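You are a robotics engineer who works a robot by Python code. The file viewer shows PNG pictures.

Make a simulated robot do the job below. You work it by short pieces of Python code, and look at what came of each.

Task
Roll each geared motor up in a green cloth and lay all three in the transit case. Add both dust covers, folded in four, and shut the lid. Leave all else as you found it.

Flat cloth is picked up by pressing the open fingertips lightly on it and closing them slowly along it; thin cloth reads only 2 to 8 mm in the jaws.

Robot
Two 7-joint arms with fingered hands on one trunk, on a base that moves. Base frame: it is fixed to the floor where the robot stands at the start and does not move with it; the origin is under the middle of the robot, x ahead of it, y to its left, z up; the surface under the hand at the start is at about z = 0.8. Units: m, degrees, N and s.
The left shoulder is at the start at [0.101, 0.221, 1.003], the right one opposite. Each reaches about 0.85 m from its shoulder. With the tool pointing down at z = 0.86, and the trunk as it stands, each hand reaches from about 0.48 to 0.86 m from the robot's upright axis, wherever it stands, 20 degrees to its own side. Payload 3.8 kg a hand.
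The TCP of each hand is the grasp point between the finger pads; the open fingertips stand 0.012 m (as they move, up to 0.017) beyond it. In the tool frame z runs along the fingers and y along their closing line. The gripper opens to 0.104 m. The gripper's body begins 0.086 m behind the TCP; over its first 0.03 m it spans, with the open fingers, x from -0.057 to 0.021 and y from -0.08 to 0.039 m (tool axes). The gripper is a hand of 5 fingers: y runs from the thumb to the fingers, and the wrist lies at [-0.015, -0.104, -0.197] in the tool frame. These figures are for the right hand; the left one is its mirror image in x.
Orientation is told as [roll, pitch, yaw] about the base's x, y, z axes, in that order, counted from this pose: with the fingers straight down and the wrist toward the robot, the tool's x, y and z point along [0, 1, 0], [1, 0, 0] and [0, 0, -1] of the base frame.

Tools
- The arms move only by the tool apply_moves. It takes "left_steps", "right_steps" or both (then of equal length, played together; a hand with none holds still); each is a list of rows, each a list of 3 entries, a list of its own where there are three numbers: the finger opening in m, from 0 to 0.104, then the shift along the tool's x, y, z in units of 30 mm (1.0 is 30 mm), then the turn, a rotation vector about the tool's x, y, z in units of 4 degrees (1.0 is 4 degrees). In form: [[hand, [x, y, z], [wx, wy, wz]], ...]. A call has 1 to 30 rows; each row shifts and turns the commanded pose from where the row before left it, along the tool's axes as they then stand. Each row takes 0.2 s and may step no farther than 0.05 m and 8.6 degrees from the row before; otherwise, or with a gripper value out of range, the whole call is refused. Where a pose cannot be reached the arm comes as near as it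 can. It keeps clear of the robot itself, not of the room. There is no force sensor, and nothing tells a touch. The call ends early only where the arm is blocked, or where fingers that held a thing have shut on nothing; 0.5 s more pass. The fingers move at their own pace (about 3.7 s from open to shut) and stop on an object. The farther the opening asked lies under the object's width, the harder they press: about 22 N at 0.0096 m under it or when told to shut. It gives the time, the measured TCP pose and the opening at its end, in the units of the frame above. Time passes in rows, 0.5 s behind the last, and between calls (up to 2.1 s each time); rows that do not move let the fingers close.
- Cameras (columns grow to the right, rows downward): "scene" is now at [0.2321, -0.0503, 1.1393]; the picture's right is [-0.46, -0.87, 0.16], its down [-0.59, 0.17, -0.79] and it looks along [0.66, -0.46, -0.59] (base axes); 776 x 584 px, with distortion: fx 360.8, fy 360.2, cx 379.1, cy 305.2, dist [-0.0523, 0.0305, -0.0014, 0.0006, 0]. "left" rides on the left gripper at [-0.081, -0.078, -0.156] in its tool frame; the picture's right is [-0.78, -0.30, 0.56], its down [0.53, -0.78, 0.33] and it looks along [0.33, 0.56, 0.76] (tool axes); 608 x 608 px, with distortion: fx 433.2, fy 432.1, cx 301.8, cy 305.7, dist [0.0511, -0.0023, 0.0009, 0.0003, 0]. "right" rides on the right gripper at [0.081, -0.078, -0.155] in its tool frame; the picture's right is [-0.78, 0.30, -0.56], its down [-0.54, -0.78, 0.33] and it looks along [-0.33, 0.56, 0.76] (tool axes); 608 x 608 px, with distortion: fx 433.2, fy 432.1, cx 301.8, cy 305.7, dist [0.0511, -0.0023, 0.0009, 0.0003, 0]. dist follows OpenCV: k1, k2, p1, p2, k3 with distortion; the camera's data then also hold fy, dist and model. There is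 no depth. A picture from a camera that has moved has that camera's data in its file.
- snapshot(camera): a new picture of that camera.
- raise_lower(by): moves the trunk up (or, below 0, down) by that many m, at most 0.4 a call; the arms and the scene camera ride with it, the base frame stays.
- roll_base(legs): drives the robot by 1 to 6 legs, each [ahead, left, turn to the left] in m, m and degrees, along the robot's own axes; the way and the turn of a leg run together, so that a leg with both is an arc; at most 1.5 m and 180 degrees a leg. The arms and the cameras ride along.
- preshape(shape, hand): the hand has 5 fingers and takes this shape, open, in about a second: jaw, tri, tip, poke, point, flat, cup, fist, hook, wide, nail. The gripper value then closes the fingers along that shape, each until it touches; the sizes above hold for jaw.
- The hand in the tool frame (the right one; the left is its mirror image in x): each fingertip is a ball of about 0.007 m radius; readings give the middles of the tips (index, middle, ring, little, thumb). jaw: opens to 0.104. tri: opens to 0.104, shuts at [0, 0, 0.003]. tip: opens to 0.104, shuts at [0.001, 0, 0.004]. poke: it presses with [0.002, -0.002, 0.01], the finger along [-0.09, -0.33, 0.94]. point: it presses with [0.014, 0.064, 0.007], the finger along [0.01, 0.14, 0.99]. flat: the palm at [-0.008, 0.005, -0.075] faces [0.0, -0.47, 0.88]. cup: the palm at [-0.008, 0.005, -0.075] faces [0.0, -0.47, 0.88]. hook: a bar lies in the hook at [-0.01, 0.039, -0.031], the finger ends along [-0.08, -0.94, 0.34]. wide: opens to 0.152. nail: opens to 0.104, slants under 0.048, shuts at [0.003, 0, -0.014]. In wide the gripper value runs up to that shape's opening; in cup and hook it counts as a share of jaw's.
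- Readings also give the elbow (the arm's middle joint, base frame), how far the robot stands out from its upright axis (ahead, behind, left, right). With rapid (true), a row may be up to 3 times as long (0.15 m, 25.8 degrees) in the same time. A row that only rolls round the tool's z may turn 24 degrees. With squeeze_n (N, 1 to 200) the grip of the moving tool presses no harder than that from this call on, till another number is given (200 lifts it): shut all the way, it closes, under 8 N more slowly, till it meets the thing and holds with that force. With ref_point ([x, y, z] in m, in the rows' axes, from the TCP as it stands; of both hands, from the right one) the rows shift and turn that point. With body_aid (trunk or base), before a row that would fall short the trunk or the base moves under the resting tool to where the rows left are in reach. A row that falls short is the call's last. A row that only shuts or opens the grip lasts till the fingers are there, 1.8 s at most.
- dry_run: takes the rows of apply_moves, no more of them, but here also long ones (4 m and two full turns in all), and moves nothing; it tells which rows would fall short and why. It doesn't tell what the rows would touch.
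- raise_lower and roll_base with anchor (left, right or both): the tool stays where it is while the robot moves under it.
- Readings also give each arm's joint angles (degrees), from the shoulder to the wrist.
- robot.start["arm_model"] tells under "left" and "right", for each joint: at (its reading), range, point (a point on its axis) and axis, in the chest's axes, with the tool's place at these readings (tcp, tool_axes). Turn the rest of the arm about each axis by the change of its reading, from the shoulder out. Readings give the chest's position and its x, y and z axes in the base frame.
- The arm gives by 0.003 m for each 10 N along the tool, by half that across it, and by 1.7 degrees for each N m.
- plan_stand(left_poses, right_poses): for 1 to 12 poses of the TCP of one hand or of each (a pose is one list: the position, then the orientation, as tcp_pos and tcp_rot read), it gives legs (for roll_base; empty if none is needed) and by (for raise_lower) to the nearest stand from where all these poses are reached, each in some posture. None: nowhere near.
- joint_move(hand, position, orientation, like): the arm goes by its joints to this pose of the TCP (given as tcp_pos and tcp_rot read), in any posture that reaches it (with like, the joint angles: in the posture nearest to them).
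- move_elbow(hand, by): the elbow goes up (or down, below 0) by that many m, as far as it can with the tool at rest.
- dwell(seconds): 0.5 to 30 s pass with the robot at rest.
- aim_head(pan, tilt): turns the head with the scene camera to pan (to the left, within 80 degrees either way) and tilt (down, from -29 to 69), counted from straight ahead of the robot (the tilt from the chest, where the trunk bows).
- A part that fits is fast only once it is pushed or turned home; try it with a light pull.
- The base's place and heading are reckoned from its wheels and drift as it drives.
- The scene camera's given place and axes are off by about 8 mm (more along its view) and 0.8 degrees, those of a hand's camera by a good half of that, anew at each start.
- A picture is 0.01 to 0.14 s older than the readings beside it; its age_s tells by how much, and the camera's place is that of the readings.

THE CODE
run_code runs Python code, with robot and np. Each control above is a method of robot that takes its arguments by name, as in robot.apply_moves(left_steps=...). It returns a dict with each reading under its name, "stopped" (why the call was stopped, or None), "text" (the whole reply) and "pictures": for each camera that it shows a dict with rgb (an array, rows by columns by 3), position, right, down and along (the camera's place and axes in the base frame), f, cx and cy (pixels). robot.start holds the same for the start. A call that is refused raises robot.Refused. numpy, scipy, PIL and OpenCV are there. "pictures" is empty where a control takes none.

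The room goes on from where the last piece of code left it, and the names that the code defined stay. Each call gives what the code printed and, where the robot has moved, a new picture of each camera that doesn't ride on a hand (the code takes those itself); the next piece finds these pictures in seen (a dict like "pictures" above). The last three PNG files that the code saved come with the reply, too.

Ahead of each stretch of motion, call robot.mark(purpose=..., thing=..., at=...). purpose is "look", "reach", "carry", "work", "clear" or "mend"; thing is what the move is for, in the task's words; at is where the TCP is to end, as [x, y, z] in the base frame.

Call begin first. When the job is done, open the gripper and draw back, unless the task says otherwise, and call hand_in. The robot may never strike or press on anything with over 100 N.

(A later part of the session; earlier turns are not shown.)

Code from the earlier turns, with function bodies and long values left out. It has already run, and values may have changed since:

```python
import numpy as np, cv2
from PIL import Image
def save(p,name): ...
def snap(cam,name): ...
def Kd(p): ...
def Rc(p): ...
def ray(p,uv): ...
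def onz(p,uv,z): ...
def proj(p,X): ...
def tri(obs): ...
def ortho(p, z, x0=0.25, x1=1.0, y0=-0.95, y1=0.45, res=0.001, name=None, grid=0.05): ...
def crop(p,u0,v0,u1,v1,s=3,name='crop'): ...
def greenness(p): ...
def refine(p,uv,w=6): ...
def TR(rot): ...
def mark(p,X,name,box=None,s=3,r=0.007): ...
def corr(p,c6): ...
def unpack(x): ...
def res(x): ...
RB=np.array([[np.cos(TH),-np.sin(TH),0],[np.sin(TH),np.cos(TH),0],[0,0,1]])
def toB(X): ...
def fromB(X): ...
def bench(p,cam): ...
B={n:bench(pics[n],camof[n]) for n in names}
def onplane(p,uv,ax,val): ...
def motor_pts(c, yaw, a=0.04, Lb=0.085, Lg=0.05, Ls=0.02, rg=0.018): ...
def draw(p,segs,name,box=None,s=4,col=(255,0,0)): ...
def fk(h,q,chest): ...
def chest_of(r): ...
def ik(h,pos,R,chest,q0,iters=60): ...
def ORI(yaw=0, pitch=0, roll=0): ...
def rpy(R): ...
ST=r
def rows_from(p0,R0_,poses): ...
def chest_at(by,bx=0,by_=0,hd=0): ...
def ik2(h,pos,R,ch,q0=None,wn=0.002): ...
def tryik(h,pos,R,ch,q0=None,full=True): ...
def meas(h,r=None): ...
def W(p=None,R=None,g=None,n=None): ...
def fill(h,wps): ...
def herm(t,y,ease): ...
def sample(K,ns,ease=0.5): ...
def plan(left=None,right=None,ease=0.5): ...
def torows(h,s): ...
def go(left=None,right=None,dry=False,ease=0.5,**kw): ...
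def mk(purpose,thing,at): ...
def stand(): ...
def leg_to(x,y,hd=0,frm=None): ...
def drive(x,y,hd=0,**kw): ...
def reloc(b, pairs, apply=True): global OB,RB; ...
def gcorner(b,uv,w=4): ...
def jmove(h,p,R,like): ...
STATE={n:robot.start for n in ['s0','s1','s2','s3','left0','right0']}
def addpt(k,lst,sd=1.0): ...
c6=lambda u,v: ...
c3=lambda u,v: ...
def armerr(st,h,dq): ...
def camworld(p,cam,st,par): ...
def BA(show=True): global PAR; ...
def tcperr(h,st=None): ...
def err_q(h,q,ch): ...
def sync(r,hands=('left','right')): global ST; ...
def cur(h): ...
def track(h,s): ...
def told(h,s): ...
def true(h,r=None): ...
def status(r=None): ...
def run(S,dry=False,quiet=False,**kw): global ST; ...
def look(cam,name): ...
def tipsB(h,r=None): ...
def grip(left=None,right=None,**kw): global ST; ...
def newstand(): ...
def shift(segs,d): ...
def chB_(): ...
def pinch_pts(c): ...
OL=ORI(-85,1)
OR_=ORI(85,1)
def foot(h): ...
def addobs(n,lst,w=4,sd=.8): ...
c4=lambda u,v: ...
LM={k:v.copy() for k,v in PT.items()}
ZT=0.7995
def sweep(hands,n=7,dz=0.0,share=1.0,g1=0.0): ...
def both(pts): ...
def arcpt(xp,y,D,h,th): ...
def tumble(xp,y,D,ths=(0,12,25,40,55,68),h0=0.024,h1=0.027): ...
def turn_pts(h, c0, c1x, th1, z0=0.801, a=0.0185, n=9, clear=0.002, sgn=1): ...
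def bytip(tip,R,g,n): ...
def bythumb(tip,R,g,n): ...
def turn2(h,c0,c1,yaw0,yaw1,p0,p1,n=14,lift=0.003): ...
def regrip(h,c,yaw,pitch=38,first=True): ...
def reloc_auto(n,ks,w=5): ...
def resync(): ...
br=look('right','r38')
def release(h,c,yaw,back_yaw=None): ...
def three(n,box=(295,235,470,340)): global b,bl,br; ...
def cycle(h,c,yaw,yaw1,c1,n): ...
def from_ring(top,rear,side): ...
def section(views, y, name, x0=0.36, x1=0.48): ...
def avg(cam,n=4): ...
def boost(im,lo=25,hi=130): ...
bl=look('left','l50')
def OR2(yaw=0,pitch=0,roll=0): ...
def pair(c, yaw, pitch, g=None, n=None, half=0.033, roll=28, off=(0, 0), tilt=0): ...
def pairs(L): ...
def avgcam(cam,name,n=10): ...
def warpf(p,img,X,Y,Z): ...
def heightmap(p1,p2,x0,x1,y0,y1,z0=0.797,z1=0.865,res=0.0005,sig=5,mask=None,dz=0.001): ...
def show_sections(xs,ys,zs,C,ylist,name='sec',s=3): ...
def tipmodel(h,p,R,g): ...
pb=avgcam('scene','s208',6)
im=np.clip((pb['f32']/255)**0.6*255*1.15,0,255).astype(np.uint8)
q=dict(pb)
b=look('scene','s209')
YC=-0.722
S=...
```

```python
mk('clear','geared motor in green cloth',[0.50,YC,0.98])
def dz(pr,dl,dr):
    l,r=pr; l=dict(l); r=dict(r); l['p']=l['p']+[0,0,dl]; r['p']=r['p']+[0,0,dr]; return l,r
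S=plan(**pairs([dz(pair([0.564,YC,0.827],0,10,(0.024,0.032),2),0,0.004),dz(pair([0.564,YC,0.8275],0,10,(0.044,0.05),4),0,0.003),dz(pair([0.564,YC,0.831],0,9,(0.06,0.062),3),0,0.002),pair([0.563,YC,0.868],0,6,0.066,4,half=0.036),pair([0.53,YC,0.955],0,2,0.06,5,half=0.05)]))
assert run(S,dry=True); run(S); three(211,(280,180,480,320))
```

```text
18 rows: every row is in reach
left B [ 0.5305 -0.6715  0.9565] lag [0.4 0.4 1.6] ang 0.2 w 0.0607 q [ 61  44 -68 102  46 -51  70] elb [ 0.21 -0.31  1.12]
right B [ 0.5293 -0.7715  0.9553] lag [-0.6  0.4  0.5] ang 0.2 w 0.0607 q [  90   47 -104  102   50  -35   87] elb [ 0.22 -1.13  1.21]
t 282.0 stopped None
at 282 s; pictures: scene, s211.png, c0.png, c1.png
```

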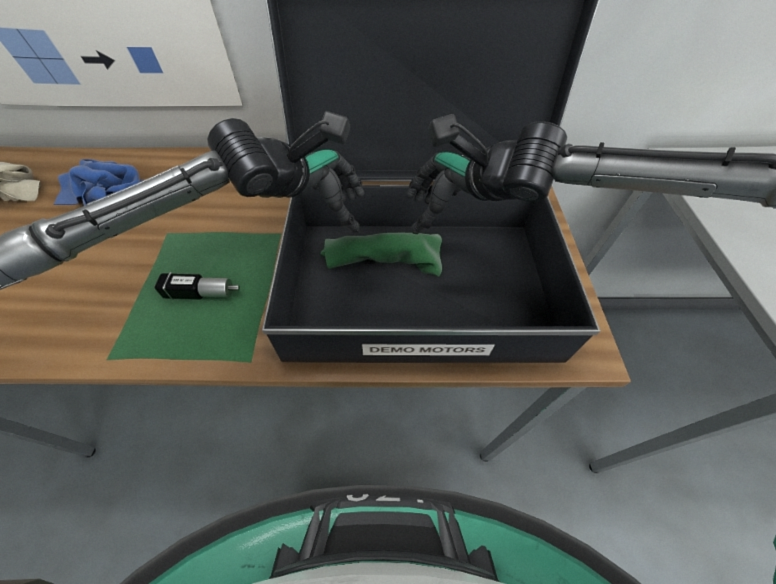

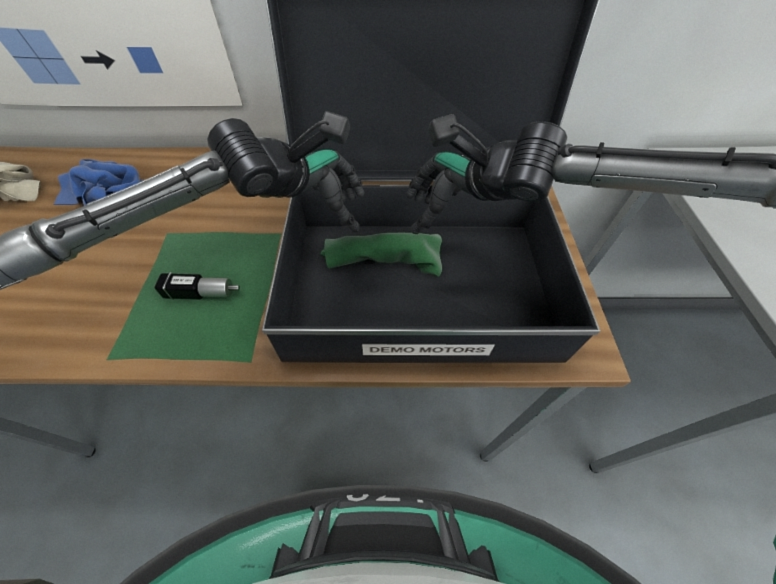

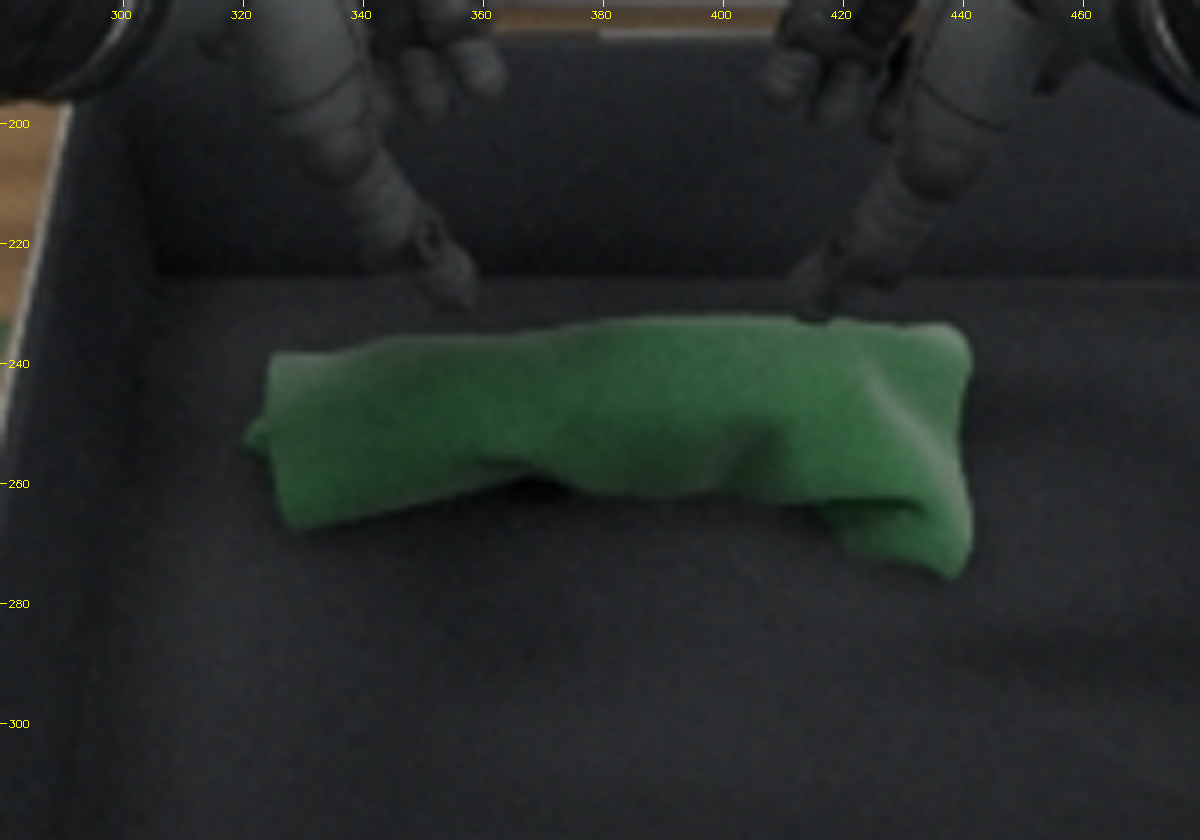

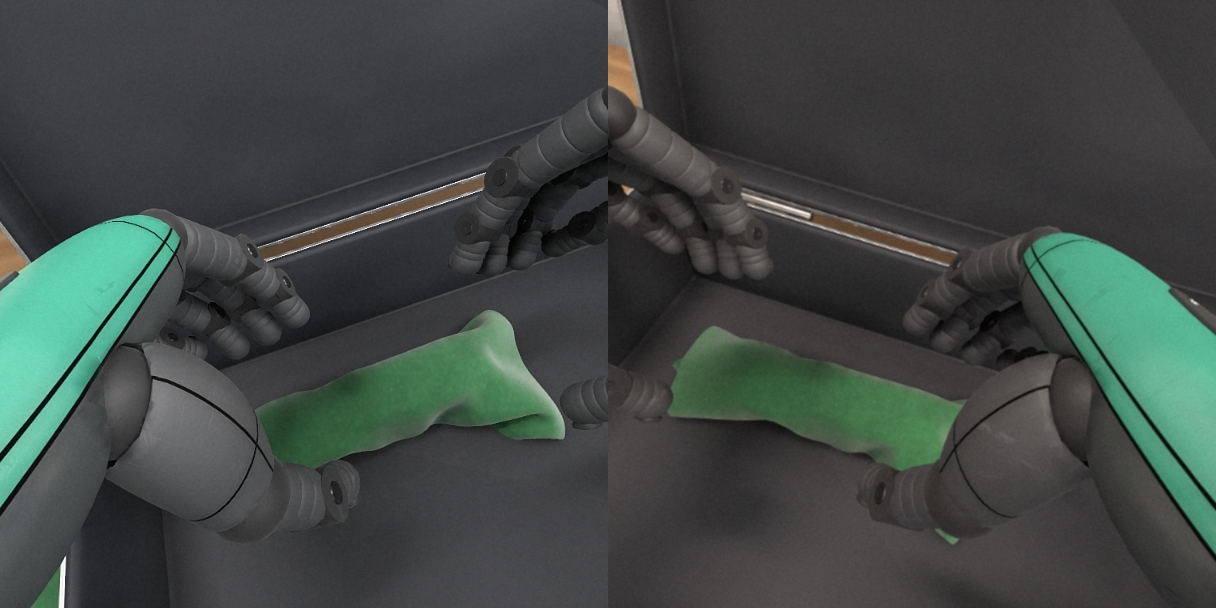

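```python
print(rpy(RB@OL),rpy(RB@ORI(-85,-1.5)),rpy(RB@OR_),rpy(RB@ORI(85,-1.5)))
mk('reach','green cloth',[0.343,-0.373,0.811])
r=drive(-0.04,-0.373,0); status()
b=look('scene','s212'); reloc_auto('s212',['Cfl','Cfr','Cnl','Cnr','pbl','pbr'],w=6); b=look('scene','s212'); print(stand())
ortho(b,0.801,0.28,0.68,-0.6,-0.2,0.0005,'o1')
```

```text
[ 2.54444375e-14 -1.00000000e+00 -9.32174210e+01] [-2.54444375e-14  1.50000000e+00 -9.32174210e+01] [-6.36110936e-15 -1.00000000e+00  7.67825790e+01] [6.36110936e-15 1.50000000e+00 7.67825790e+01]
stand (array([-0.04249118, -0.3707886 ]), np.float64(0.21742101734062125)) None 284.4
left B [ 0.5091 -0.3208  0.9562] lag [0. 0. 0.] ang 0.0 w 0.0607 q [ 61  44 -68 102  46 -51  70] elb [0.18 0.03 1.12]
right B [ 0.5091 -0.4206  0.9545] lag [0. 0. 0.] ang 0.0 w 0.0607 q [  90   47 -104  102   50  -35   87] elb [ 0.2  -0.78  1.21]
t 284.4 stopped None
['Cfl', 'Cfr', 'Cnl', 'Cnr', 'pbl', 'pbr']
reloc mm [-0.2  3.6] deg -0.08 res [-0.4 -0.1  0.4 -0.3 -0.1  0.3  0.2  0.1 -0.1 -0.3  0.  -0.5]
(array([-0.04272537, -0.36702761]), np.float64(0.13627509903557566))
at 284 s; pictures: scene, s212.png, o1.png
```

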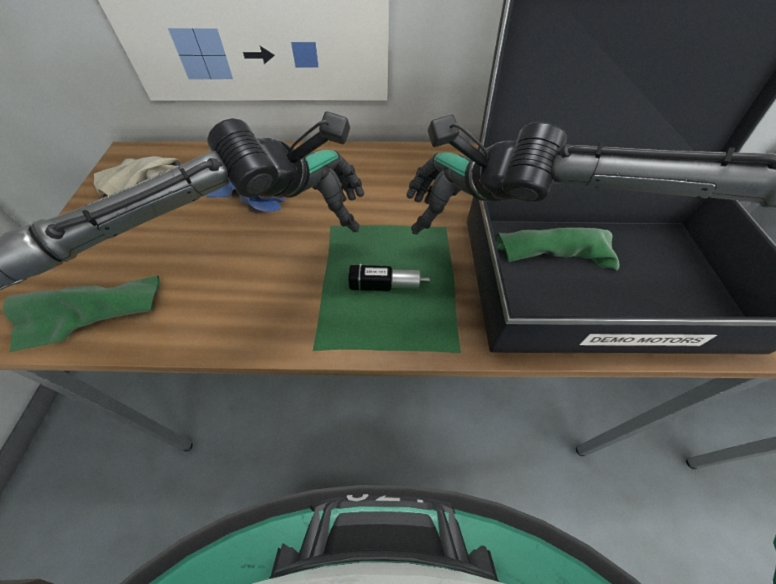

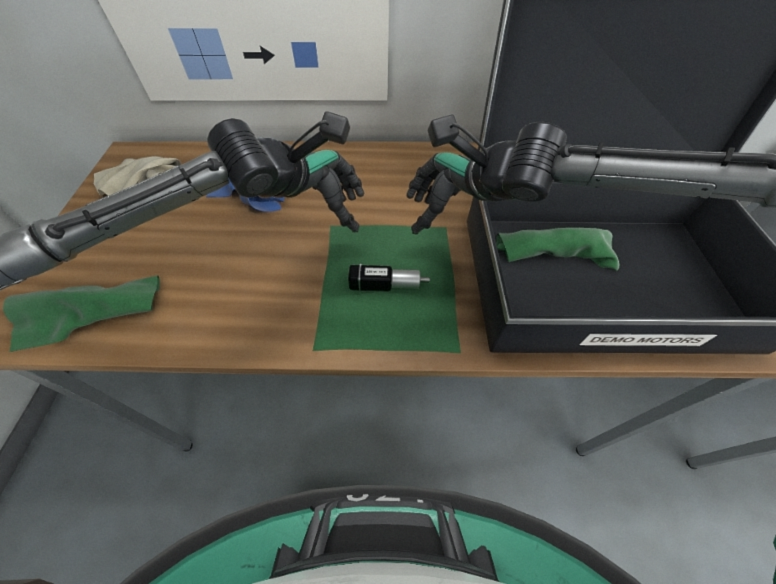

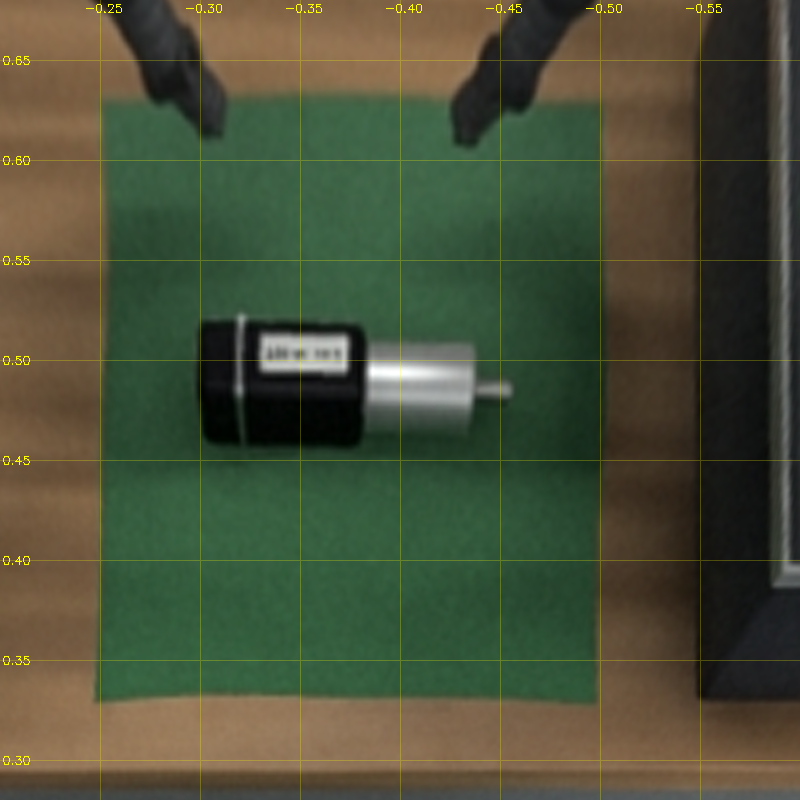

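```python
OL=ORI(-85,-1.5); OR_=ORI(85,-1.5)
PL,PR=pinch_pts('C'); PR[1]+=0.005; PL[0]+=0.001; PR[0]+=0.001; print(PL,PR)
mk('reach','green cloth',PL)
S=plan(left=[W([0.41,-0.285,0.915],ORI(-48,0,-12),0.05,7),W(PL+[0,0,0.022],OL,0.04,7)],right=[W([0.41,-0.445,0.915],ORI(48,0,12),0.05,7),W(PR+[0,0,0.022],OR_,0.04,7)])
assert run(S,dry=True); run(S); three(213,(280,280,520,400))
for h,p in (('left',bl),('right',br)): print(h,foot(h).round(4).tolist())
```

```text
[ 0.34410825 -0.27830666  0.8115    ] [ 0.3427679  -0.46178581  0.8115    ]
14 rows: every row is in reach
left B [ 0.3446 -0.2811  0.8336] lag [ 0.4 -2.7  0.1] ang 0.4 w 0.0406 q [ 58  53 -80 107  86 -48 -40] elb [0.15 0.07 1.12]
right B [ 0.3422 -0.4649  0.8335] lag [-0.5 -3.2  0.1] ang 0.2 w 0.0403 q [  84   52 -113  107  102  -33  -45] elb [ 0.18 -0.8   1.19]
t 288.1 stopped None
left [[0.3417, -0.3073, 0.8075], [0.3579, -0.3068, 0.8075], [0.342, -0.2533, 0.8075]]
right [[0.3386, -0.4374, 0.8075], [0.3565, -0.4394, 0.8075], [0.3399, -0.493, 0.8075]]
at 288 s; pictures: scene, s213.png, c0.png, c1.png
```

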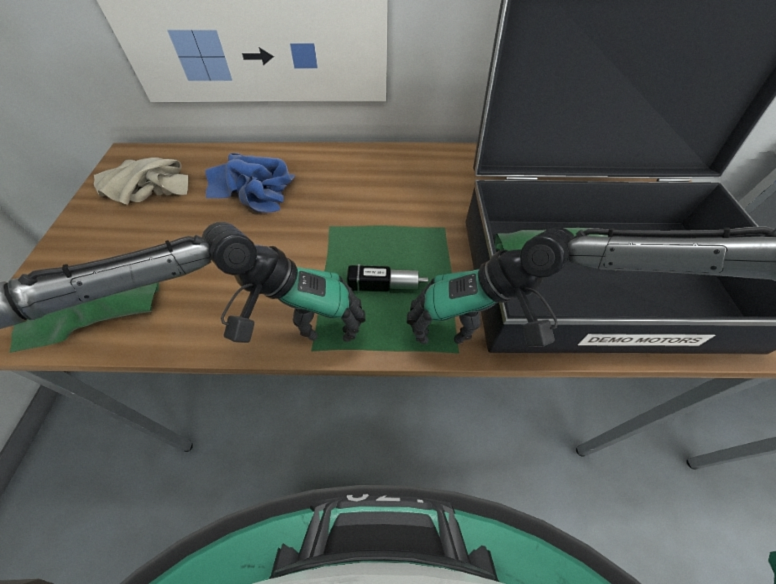

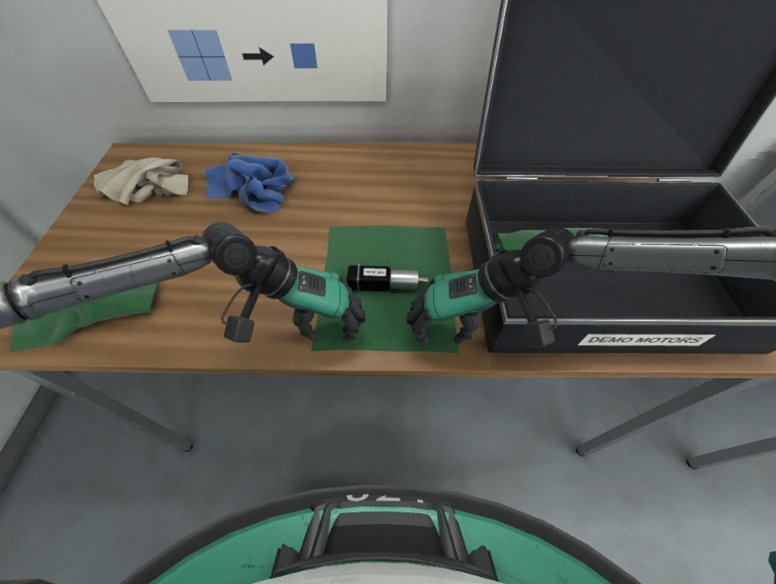

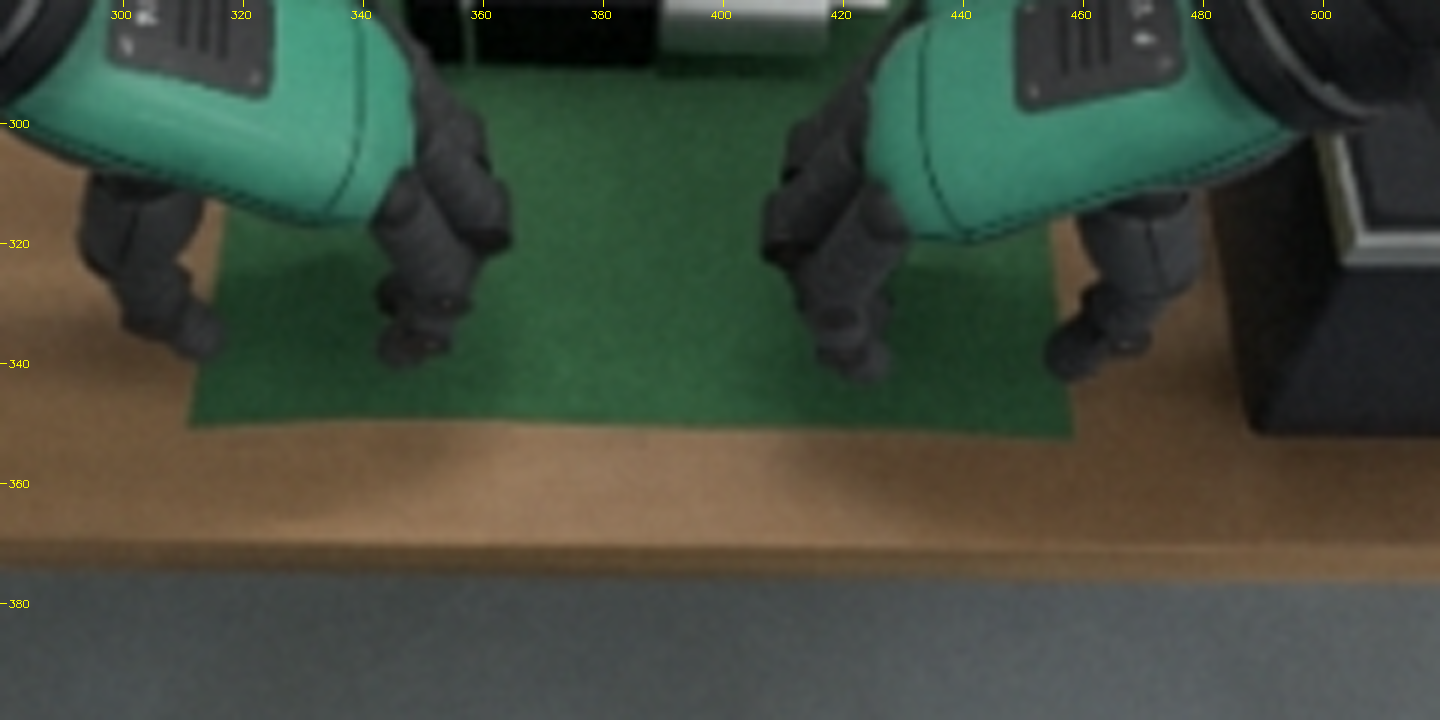

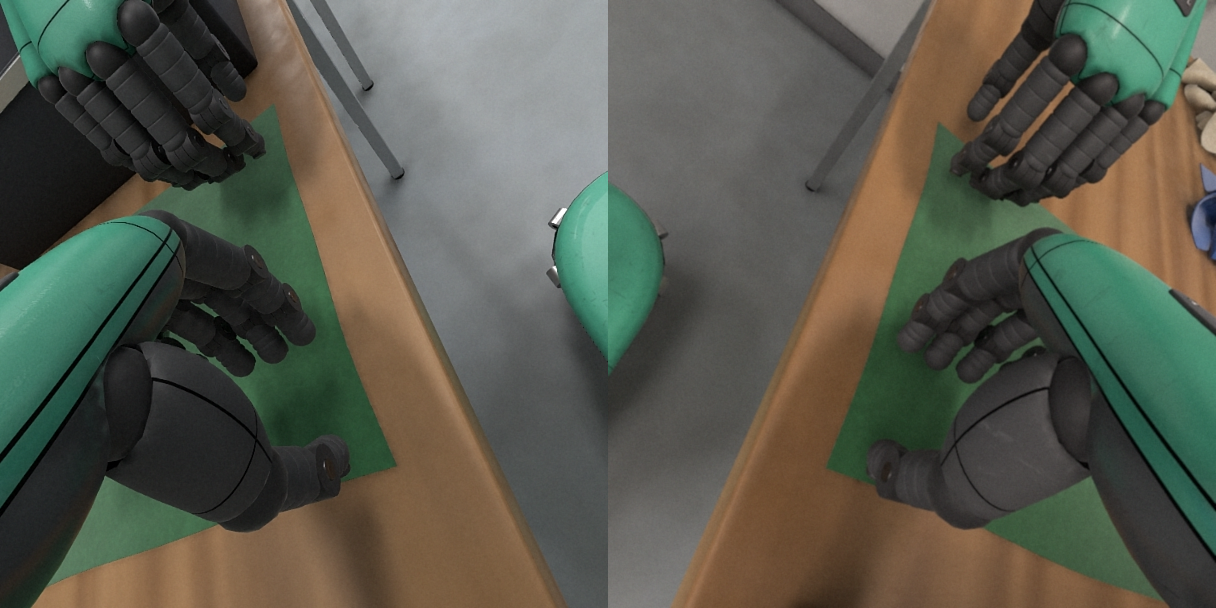

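```python
print(onz(bl,np.array([397.5,465.5]),0.8005).round(4),onz(br,np.array([218.5,467.5]),0.8005).round(4))
resync()
PL[2]=PR[2]=0.8108
go(left=[W(PL,OL,0.04,4)],right=[W(PR,OR_,0.04,4)])
run(sweep(['left','right'],n=9,dz=0.0004,share=0.9)); three(214,(280,280,520,400))
```

```text
[ 0.3296 -0.2463  0.8005] [ 0.3292 -0.4983  0.8005]
left B [ 0.3441 -0.2789  0.8131] lag [-0.1 -0.6  2.4] ang 0.2 w 0.0403 q [ 56  51 -81 104  86 -47 -43] elb [0.15 0.06 1.11]
right B [ 0.3428 -0.4611  0.8129] lag [0.  0.5 2.2] ang 0.3 w 0.0403 q [  82   51 -113  104  102  -31  -47] elb [ 0.18 -0.8   1.18]
t 289.4 stopped None
left B [ 0.3449 -0.294   0.8125] lag [-0.8  0.8  1.4] ang 0.4 w 0.0 q [ 56  49 -81 104  84 -48 -40] elb [0.16 0.05 1.1 ]
right B [ 0.3438 -0.4439  0.813 ] lag [-0.1  1.2  2.2] ang 0.4 w 0.0 q [  83   48 -115  103  101  -30  -44] elb [ 0.19 -0.79  1.18]
t 292.1 stopped None
at 294 s; pictures: scene, s214.png, c0.png, c1.png
```

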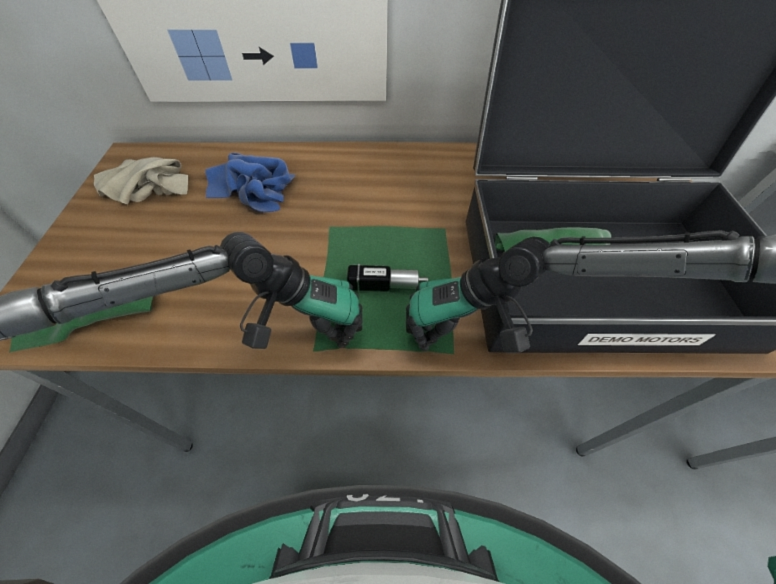

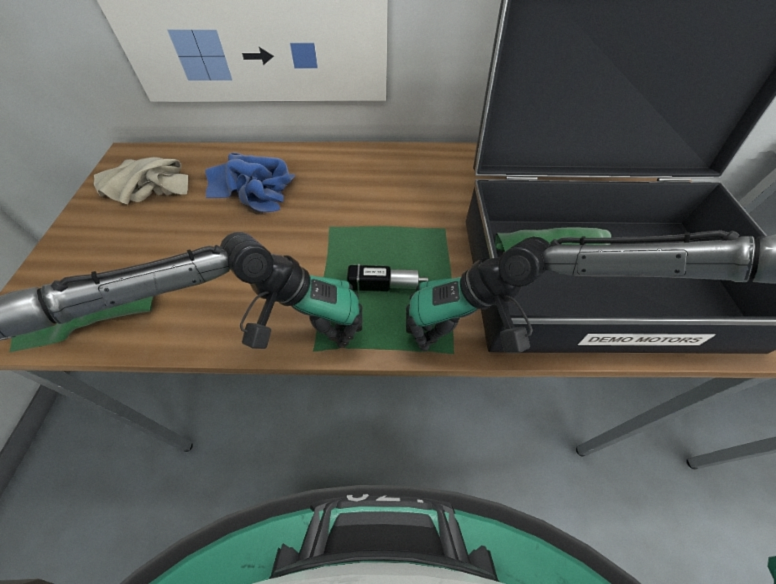

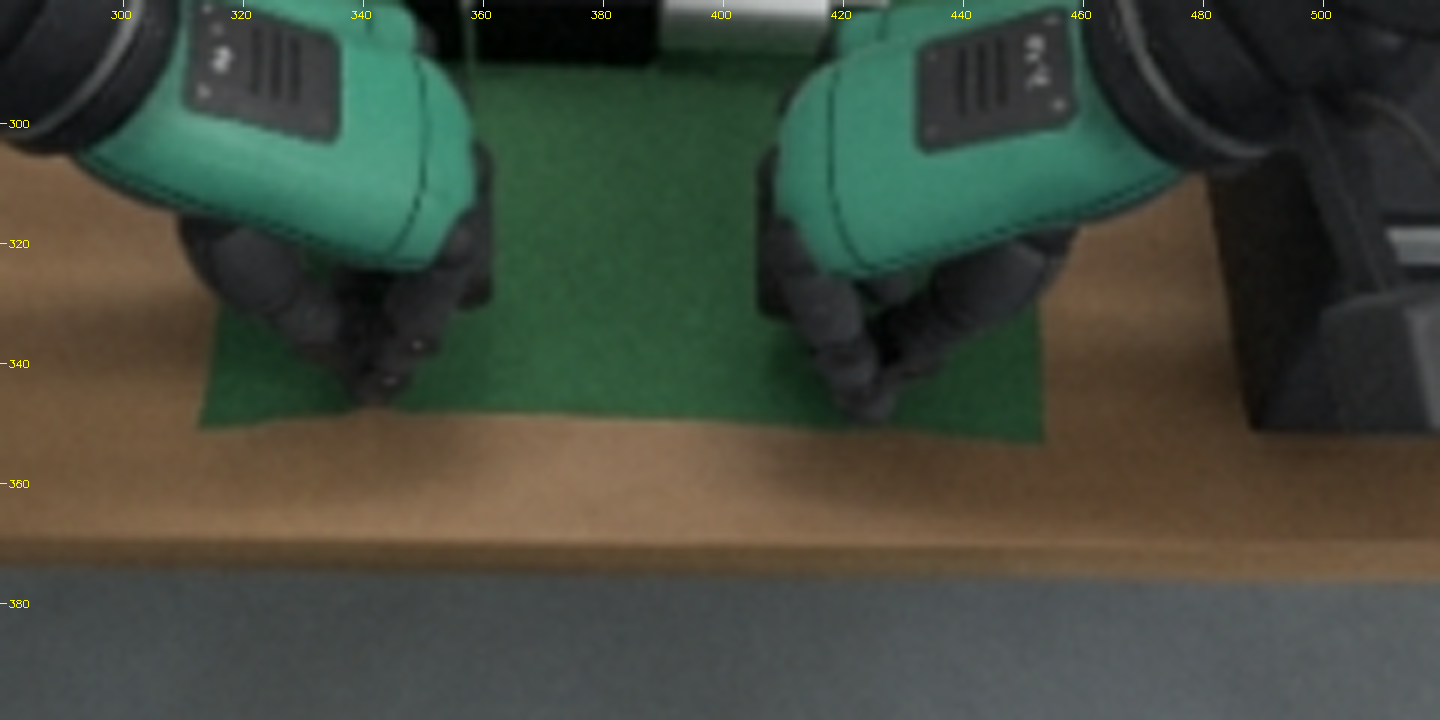

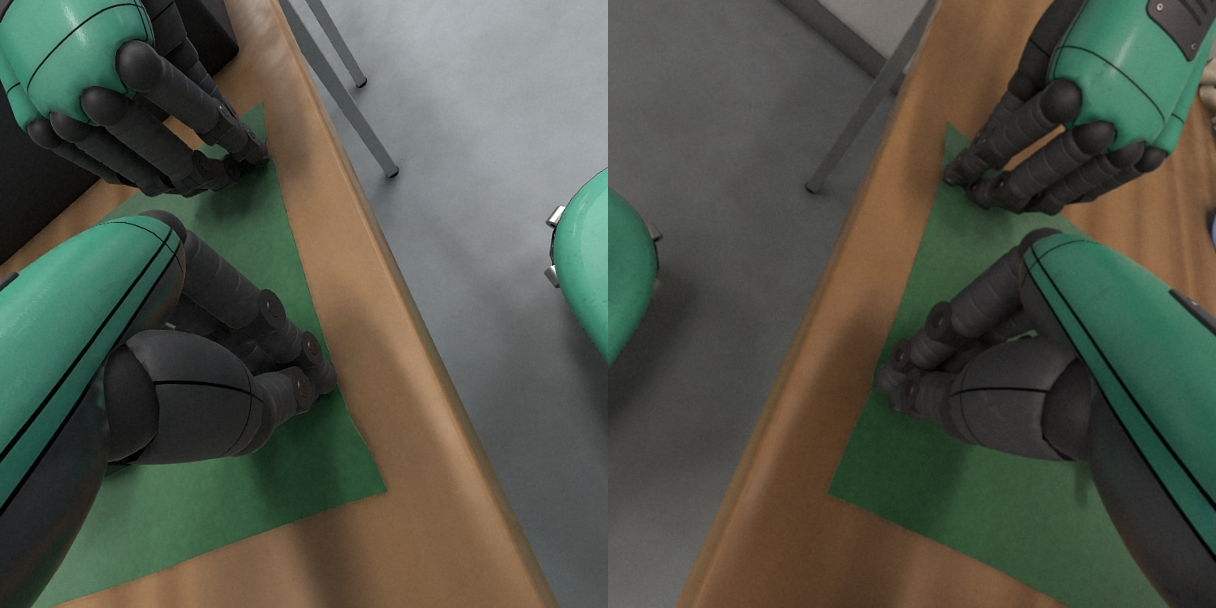

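```python
seen_=set()
for nm,st in STATE.items():
    if min(st['left_width'],st['right_width'])<0.012 and (st['time_s'] not in seen_):
        seen_.add(st['time_s']); print(nm,st['time_s'],st['left_width'],st['right_width'],round(st['left_tcp_pos'][2],4),round(st['right_tcp_pos'][2],4)); print('   ',np.array(st['left_fingertips'])[[0,1,4]].round(4).tolist(),np.array(st['right_fingertips'])[[0,1,4]].round(4).tolist())
```

```text
l14 65.7 0.0056 0.0 0.8149 0.8076
    [[-0.0065, 0.0112, 0.003], [0.0109, 0.0071, 0.0016], [-0.0009, 0.0, -0.0006]] [[0.0073, 0.0015, 0.0049], [-0.0119, 0.0015, 0.0038], [-0.0009, -0.0053, 0.0029]]
l15 68.7 0.001 0.0 0.8631 0.8554
    [[-0.0015, 0.0121, 0.0049], [0.0117, 0.0033, 0.0019], [0.0002, -0.0006, -0.0001]] [[0.0069, -0.0022, 0.0033], [-0.0136, 0.003, 0.0035], [-0.0026, -0.0007, 0.002]]
l16 76.3 0.001 0.0 0.859 0.8518
    [[-0.0015, 0.0121, 0.0049], [0.0117, 0.0038, 0.0034], [0.0002, -0.0006, -0.0001]] [[0.0069, -0.001, 0.0025], [-0.014, 0.0044, 0.0056], [-0.0025, -0.0002, 0.0016]]
r17 77.5 0.001 0.0 0.8329 0.8255
    [[-0.0015, 0.0121, 0.0049], [0.0117, 0.0038, 0.0034], [0.0002, -0.0006, -0.0001]] [[0.0052, -0.0005, 0.0034], [-0.014, 0.0044, 0.0056], [-0.0032, 0.0, 0.0016]]
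l19 83.2 0.0231 0.004 0.874 0.8151
    [[-0.0064, 0.0182, 0.0041], [0.0108, 0.0178, 0.0038], [-0.001, -0.0181, 0.0028]] [[0.0064, 0.0088, 0.0039], [-0.0114, 0.0091, 0.004], [-0.0001, -0.0101, 0.003]]
l20 85.9 0.0231 0.005 0.874 0.8441
    [[-0.0064, 0.0182, 0.0041], [0.0108, 0.0178, 0.0038], [-0.001, -0.0181, 0.0028]] [[0.0064, 0.0088, 0.0039], [-0.0114, 0.0091, 0.004], [-0.0001, -0.0088, 0.0031]]
l21 88.1 0.0231 0.0056 0.8741 0.8199
    [[-0.0064, 0.0182, 0.0041], [0.0108, 0.0178, 0.0038], [-0.001, -0.0181, 0.0028]] [[0.0064, 0.0088, 0.0039], [-0.0114, 0.0091, 0.004], [-0.0001, -0.0096, 0.0018]]
l22 92.1 0.0611 0.0056 0.8284 0.8766
    [[-0.0053, 0.0383, 0.0039], [0.0111, 0.0377, 0.0037], [0.0001, -0.0392, 0.0029]] [[0.0064, 0.0088, 0.0039], [-0.0114, 0.0091, 0.004], [-0.0001, -0.0096, 0.0018]]
l23 96.7 0.0267 0.0056 0.831 0.8764
    [[-0.0057, 0.0233, 0.0055], [0.0117, 0.0212, 0.0039], [-0.0018, -0.0283, 0.0036]] [[0.0064, 0.0088, 0.0039], [-0.0114, 0.0091, 0.004], [-0.0001, -0.0096, 0.0018]]
l24 99.2 0.0267 0.0056 0.8334 0.8763
    [[-0.0059, 0.0236, 0.0048], [0.0113, 0.0209, 0.005], [-0.0035, -0.0283, 0.0031]] [[0.0064, 0.0088, 0.0039], [-0.0114, 0.0091, 0.004], [-0.0001, -0.0096, 0.0018]]
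l25 103.2 0.0607 0.0056 0.8781 0.8766
    [[-0.0054, 0.0367, 0.0045], [0.011, 0.038, 0.0043], [-0.0001, -0.0382, 0.003]] [[0.0064, 0.0088, 0.0039], [-0.0114, 0.0091, 0.004], [-0.0001, -0.0096, 0.0018]]
r26 106.4 0.0409 0.0056 0.8333 0.8767
    [[-0.006, 0.0292, 0.0045], [0.0114, 0.0287, 0.0033], [-0.0014, -0.0239, 0.0015]] [[0.0064, 0.0088, 0.0039], [-0.0114, 0.0091, 0.004], [-0.0001, -0.0096, 0.0018]]
r27 107.7 0.0353 0.0056 0.8328 0.8767
    [[-0.0058, 0.0279, 0.0041], [0.0113, 0.0261, 0.0038], [-0.0007, -0.0241, 0.0043]] [[0.0064, 0.0088, 0.0039], [-0.0114, 0.0091, 0.004], [-0.0001, -0.0096, 0.0018]]
l28 111.9 0.031 0.0056 0.8374 0.8764
    [[-0.0061, 0.0271, 0.0047], [0.0109, 0.0245, 0.0041], [-0.0038, -0.0236, 0.0022]] [[0.0064, 0.0088, 0.0039], [-0.0114, 0.0091, 0.004], [-0.0001, -0.0096, 0.0018]]
l29 116.3 0.0627 0.0056 0.8789 0.8766
    [[-0.0053, 0.0376, 0.004], [0.0107, 0.039, 0.0024], [0.0004, -0.0398, 0.0037]] [[0.0064, 0.0088, 0.0039], [-0.0114, 0.0091, 0.004], [-0.0001, -0.0096, 0.0018]]
l30 124.5 0.032 0.0056 0.8396 0.8765
    [[-0.0056, 0.029, 0.0047], [0.0111, 0.0264, 0.0043], [-0.0033, -0.0231, 0.0034]] [[0.0064, 0.0088, 0.0039], [-0.0114, 0.0091, 0.004], [-0.0001, -0.0096, 0.0018]]
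l34 140.2 0.004 0.0 0.8629 0.8554
    [[-0.0071, 0.0121, 0.0041], [0.0111, 0.0065, 0.0023], [-0.0018, 0.0007, -0.0017]] [[0.0074, 0.0041, 0.0033], [-0.012, 0.0013, 0.0031], [-0.0002, -0.0036, 0.002]]
r35 142.3 0.004 0.0383 0.8628 0.8236
    [[-0.0071, 0.0121, 0.0041], [0.0111, 0.0065, 0.0023], [-0.0018, 0.0007, -0.0017]] [[0.0055, 0.026, 0.0038], [-0.0118, 0.0267, 0.0038], [0.0002, -0.0278, 0.0031]]
r36 146.3 0.004 0.0043 0.863 0.8087
    [[-0.0071, 0.0121, 0.0041], [0.0111, 0.0065, 0.0023], [-0.0018, 0.0007, -0.0017]] [[0.0067, 0.0105, 0.0042], [-0.01, 0.0057, 0.002], [0.0013, -0.0018, -0.0002]]
l37 151.9 0.004 0.004 0.8324 0.8265
    [[-0.0071, 0.0121, 0.0041], [0.0111, 0.0065, 0.0023], [-0.0018, 0.0007, -0.0017]] [[0.0038, 0.0126, 0.0052], [-0.0113, 0.0068, 0.0015], [-0.0003, -0.0006, -0.0013]]
l214 292.1 0.0 0.0 0.8154 0.8096
    [[-0.0061, 0.0036, 0.0039], [0.0112, 0.0009, 0.0039], [0.0006, -0.0034, 0.0037]] [[0.007, 0.0053, 0.0053], [-0.0109, 0.0024, 0.0051], [-0.0001, -0.0051, 0.0044]]
at 294 s; pictures: none, as the robot has not moved
```

```python
def zoom(p,box,s=2.4,g=0.6):
    im=p['rgb'][box[1]:box[3],box[0]:box[2]].astype(np.float32); im=np.clip((im/255)**g*255*1.1,0,255).astype(np.uint8)
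    return cv2.resize(im,None,fx=s,fy=s,interpolation=cv2.INTER_CUBIC)
print([k for k in B if k[1:] in ('13','14','15','33','34','35','36')])
LB=(220,300,420,520); RBX=(188,300,388,520)
row1=[zoom(B[k],LB,2) for k in ('l14','l214')]+[zoom(B['l34'],LB,2)]
row2=[zoom(B[k],RBX,2) for k in ('r14','r214','r36') if k in B]
Image.fromarray(np.vstack([np.hstack(row1),np.hstack(row2)])).save('c0.png')
```

```text
['l13', 'r13', 'l14', 'r14', 's14', 'l15', 'r15', 'l33', 'r33', 'l34', 'r34', 'r35', 'r36', 'l36']
at 294 s; pictures: c0.png
```

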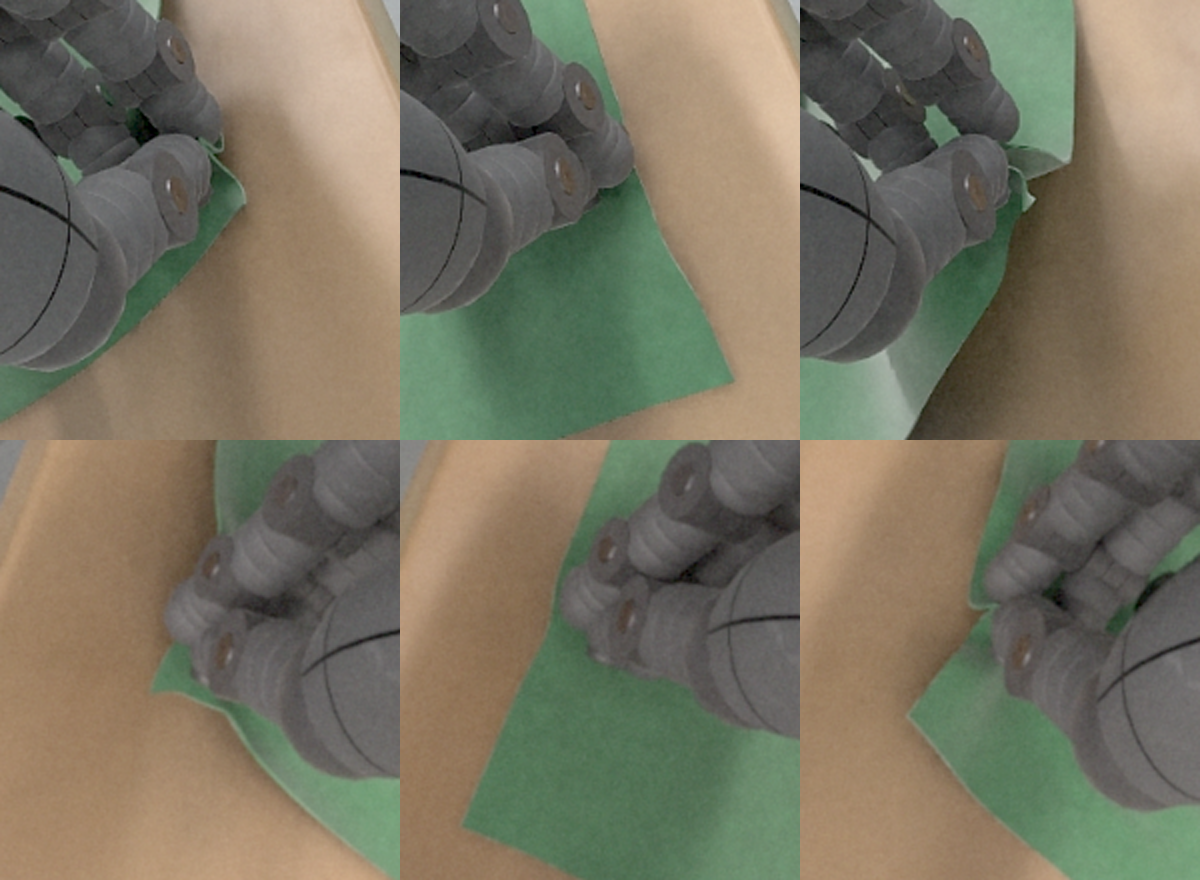

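```python
cl=onz(bl,np.array([387,490.5]),0.8005); cr=onz(br,np.array([220,492.]),0.8005); print(cl.round(4),cr.round(4))
OL=ORI(-85,1.2); OR_=ORI(85,1.0)
PL=np.array([0.345,cl[1]-0.008-0.0278,0.8103]); PR=np.array([0.3435,cr[1]+0.008+0.0278,0.8103])
mk('mend','green cloth',PL)
pl_,_=cur('left'); pr_,_=cur('right')
go(left=[W(pl_+[0,0.002,0.010],None,0.004,2),W(PL+[0,0,0.010],OL,0.041,6),W(PL,OL,0.041,3)],right=[W(pr_+[0,-0.002,0.010],None,0.004,2),W(PR+[0,0,0.010],OR_,0.041,6),W(PR,OR_,0.041,3)])
print(tipsB('left').round(4)); print(tipsB('right').round(4))
```

```text
[ 0.3296 -0.2493  0.8005] [ 0.3274 -0.4893  0.8005]
left B [ 0.3449 -0.2847  0.8127] lag [-0.2  0.3  2.6] ang 0.6 w 0.0419 q [ 56  51 -81 104  88 -45 -45] elb [0.15 0.06 1.11]
right B [ 0.3433 -0.4528  0.8131] lag [0.2 0.6 3.2] ang 0.3 w 0.0403 q [  80   50 -112  103  105  -30  -50] elb [ 0.18 -0.8   1.17]
t 297.6 stopped None
[[ 0.3411 -0.313   0.8096]
 [ 0.3579 -0.3115  0.8098]
 [ 0.3743 -0.3099  0.814 ]
 [ 0.3896 -0.3112  0.8247]
 [ 0.3421 -0.2564  0.8094]]
[[ 0.3395 -0.4258  0.81  ]
 [ 0.3565 -0.4255  0.8099]
 [ 0.3736 -0.428   0.8137]
 [ 0.3888 -0.427   0.8262]
 [ 0.3409 -0.4807  0.8096]]
at 298 s; pictures: scene
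```

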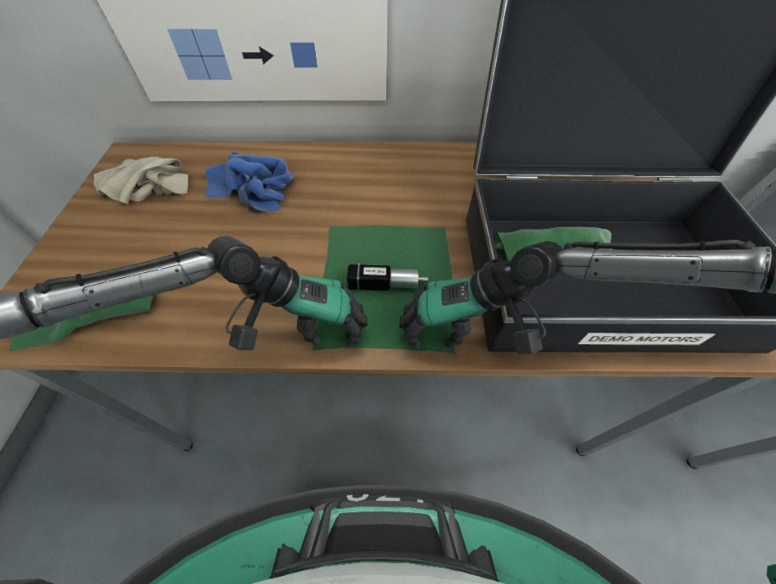

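```python
mk('reach','green cloth',PL+[0,-0.017,0])
SW=sweep(['left','right'],n=10,dz=0.0004,share=0.9)
run({h:s[:4] for h,s in SW.items()}); bl=look('left','l215'); br=look('right','r215')
Image.fromarray(np.hstack([zoom(bl,(220,280,440,540),2.6),zoom(br,(168,280,388,540),2.6)])).save('c0.png')
```

```text
left B [ 0.3455 -0.2909  0.8109] lag [-0.2  0.8  0.6] ang 0.4 w 0.0182 q [ 56  50 -81 103  88 -45 -44] elb [0.15 0.06 1.1 ]
right B [ 0.3435 -0.446   0.8107] lag [-0.3  0.5  0.6] ang 0.5 w 0.0198 q [  80   49 -112  103  105  -30  -49] elb [ 0.19 -0.79  1.17]
t 298.9 stopped None
at 299 s; pictures: scene, l215.png, r215.png, c0.png
```

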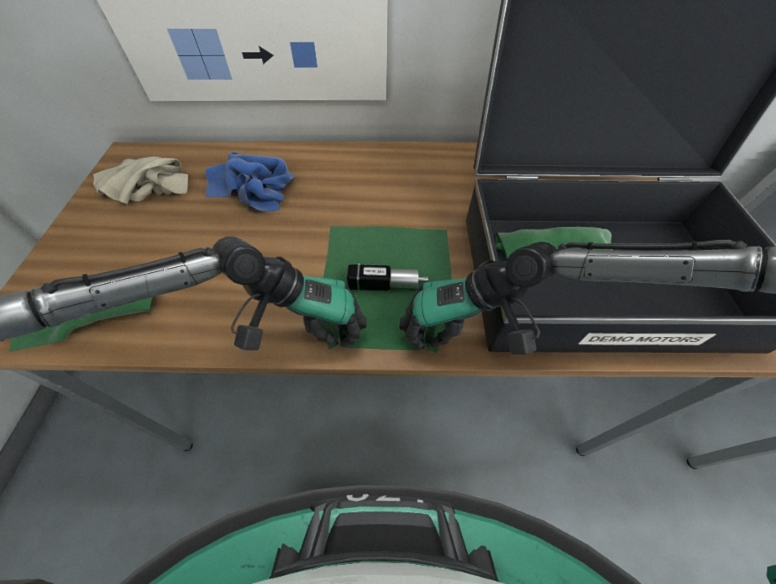

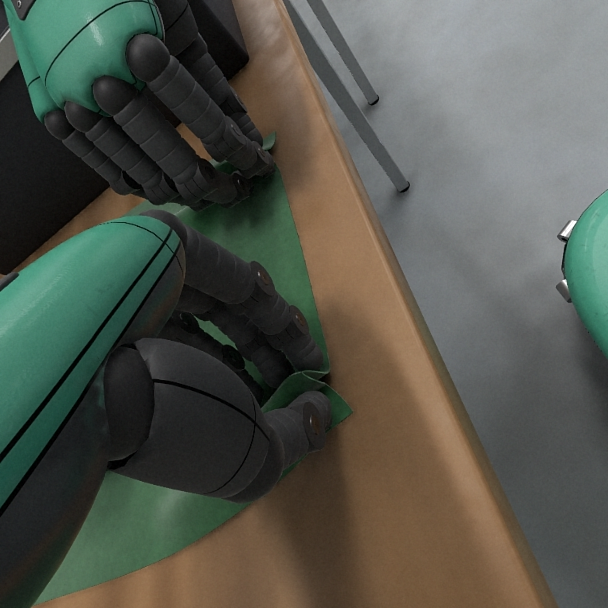

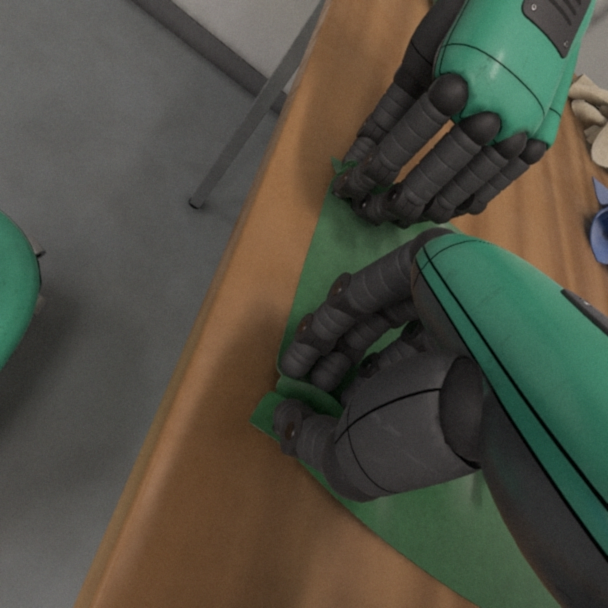

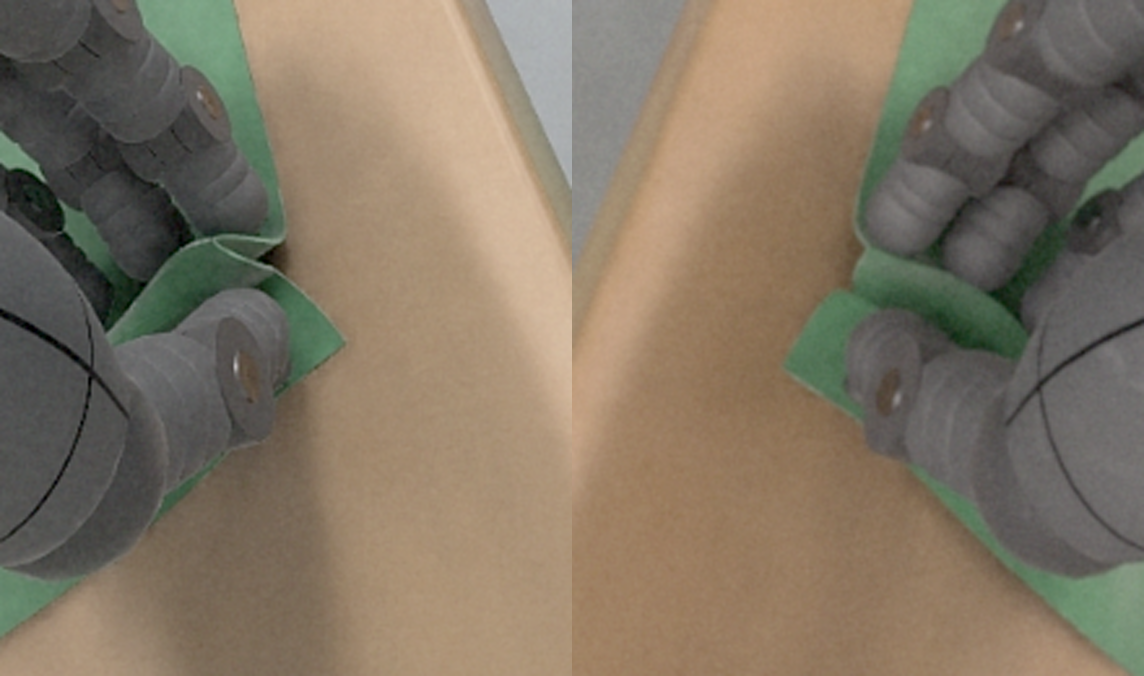

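```python
S={h:[(*cur(h),0.012),(*cur(h),0.004),(*cur(h),0.0),(*cur(h),0.0),(*cur(h),0.0)] for h in ('left','right')}
run(S)
yl=cur('left')[0][1]; yr=cur('right')[0][1]; print(yl,yr)
mk('work','green cloth',[0.515,yl,0.83])
go(**both([(0.350,0,0.835,85,0,3),(0.368,0,0.86,85,0,3)])); three(216,(280,240,520,400))
print(np.array(ST['left_fingertips'])[[0,1,4]].round(4).tolist(),np.array(ST['right_fingertips'])[[0,1,4]].round(4).tolist())
```

```text
left B [ 0.3463 -0.2918  0.8121] lag [ 0.4 -0.   1.9] ang 0.2 w 0.005 q [ 56  50 -81 103  88 -45 -44] elb [0.15 0.06 1.11]
right B [ 0.3439 -0.445   0.8119] lag [0.1 1.5 1.9] ang 0.5 w 0.004 q [  80   49 -112  103  105  -30  -49] elb [ 0.19 -0.79  1.17]
t 301.1 stopped None
-0.2919439499932349 -0.4467269256639652
left B [ 0.3675 -0.2918  0.8591] lag [-0.5  0.1 -0.8] ang 0.5 w 0.0033 q [ 61  50 -78 104  90 -52 -41] elb [0.16 0.06 1.12]
right B [ 0.3679 -0.4462  0.86  ] lag [-0.1  0.4  0.1] ang 0.3 w 0.0 q [  86   50 -110  103  107  -36  -47] elb [ 0.19 -0.79  1.19]
t 303.1 stopped None
[[-0.005, 0.0111, 0.0044], [0.0118, 0.008, 0.0032], [-0.0008, -0.0016, 0.0002]] [[0.0065, 0.0084, 0.0035], [-0.0131, 0.0083, 0.0035], [0.0001, 0.0036, -0.0009]]
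at 303 s; pictures: scene, s216.png, c0.png, c1.png
```

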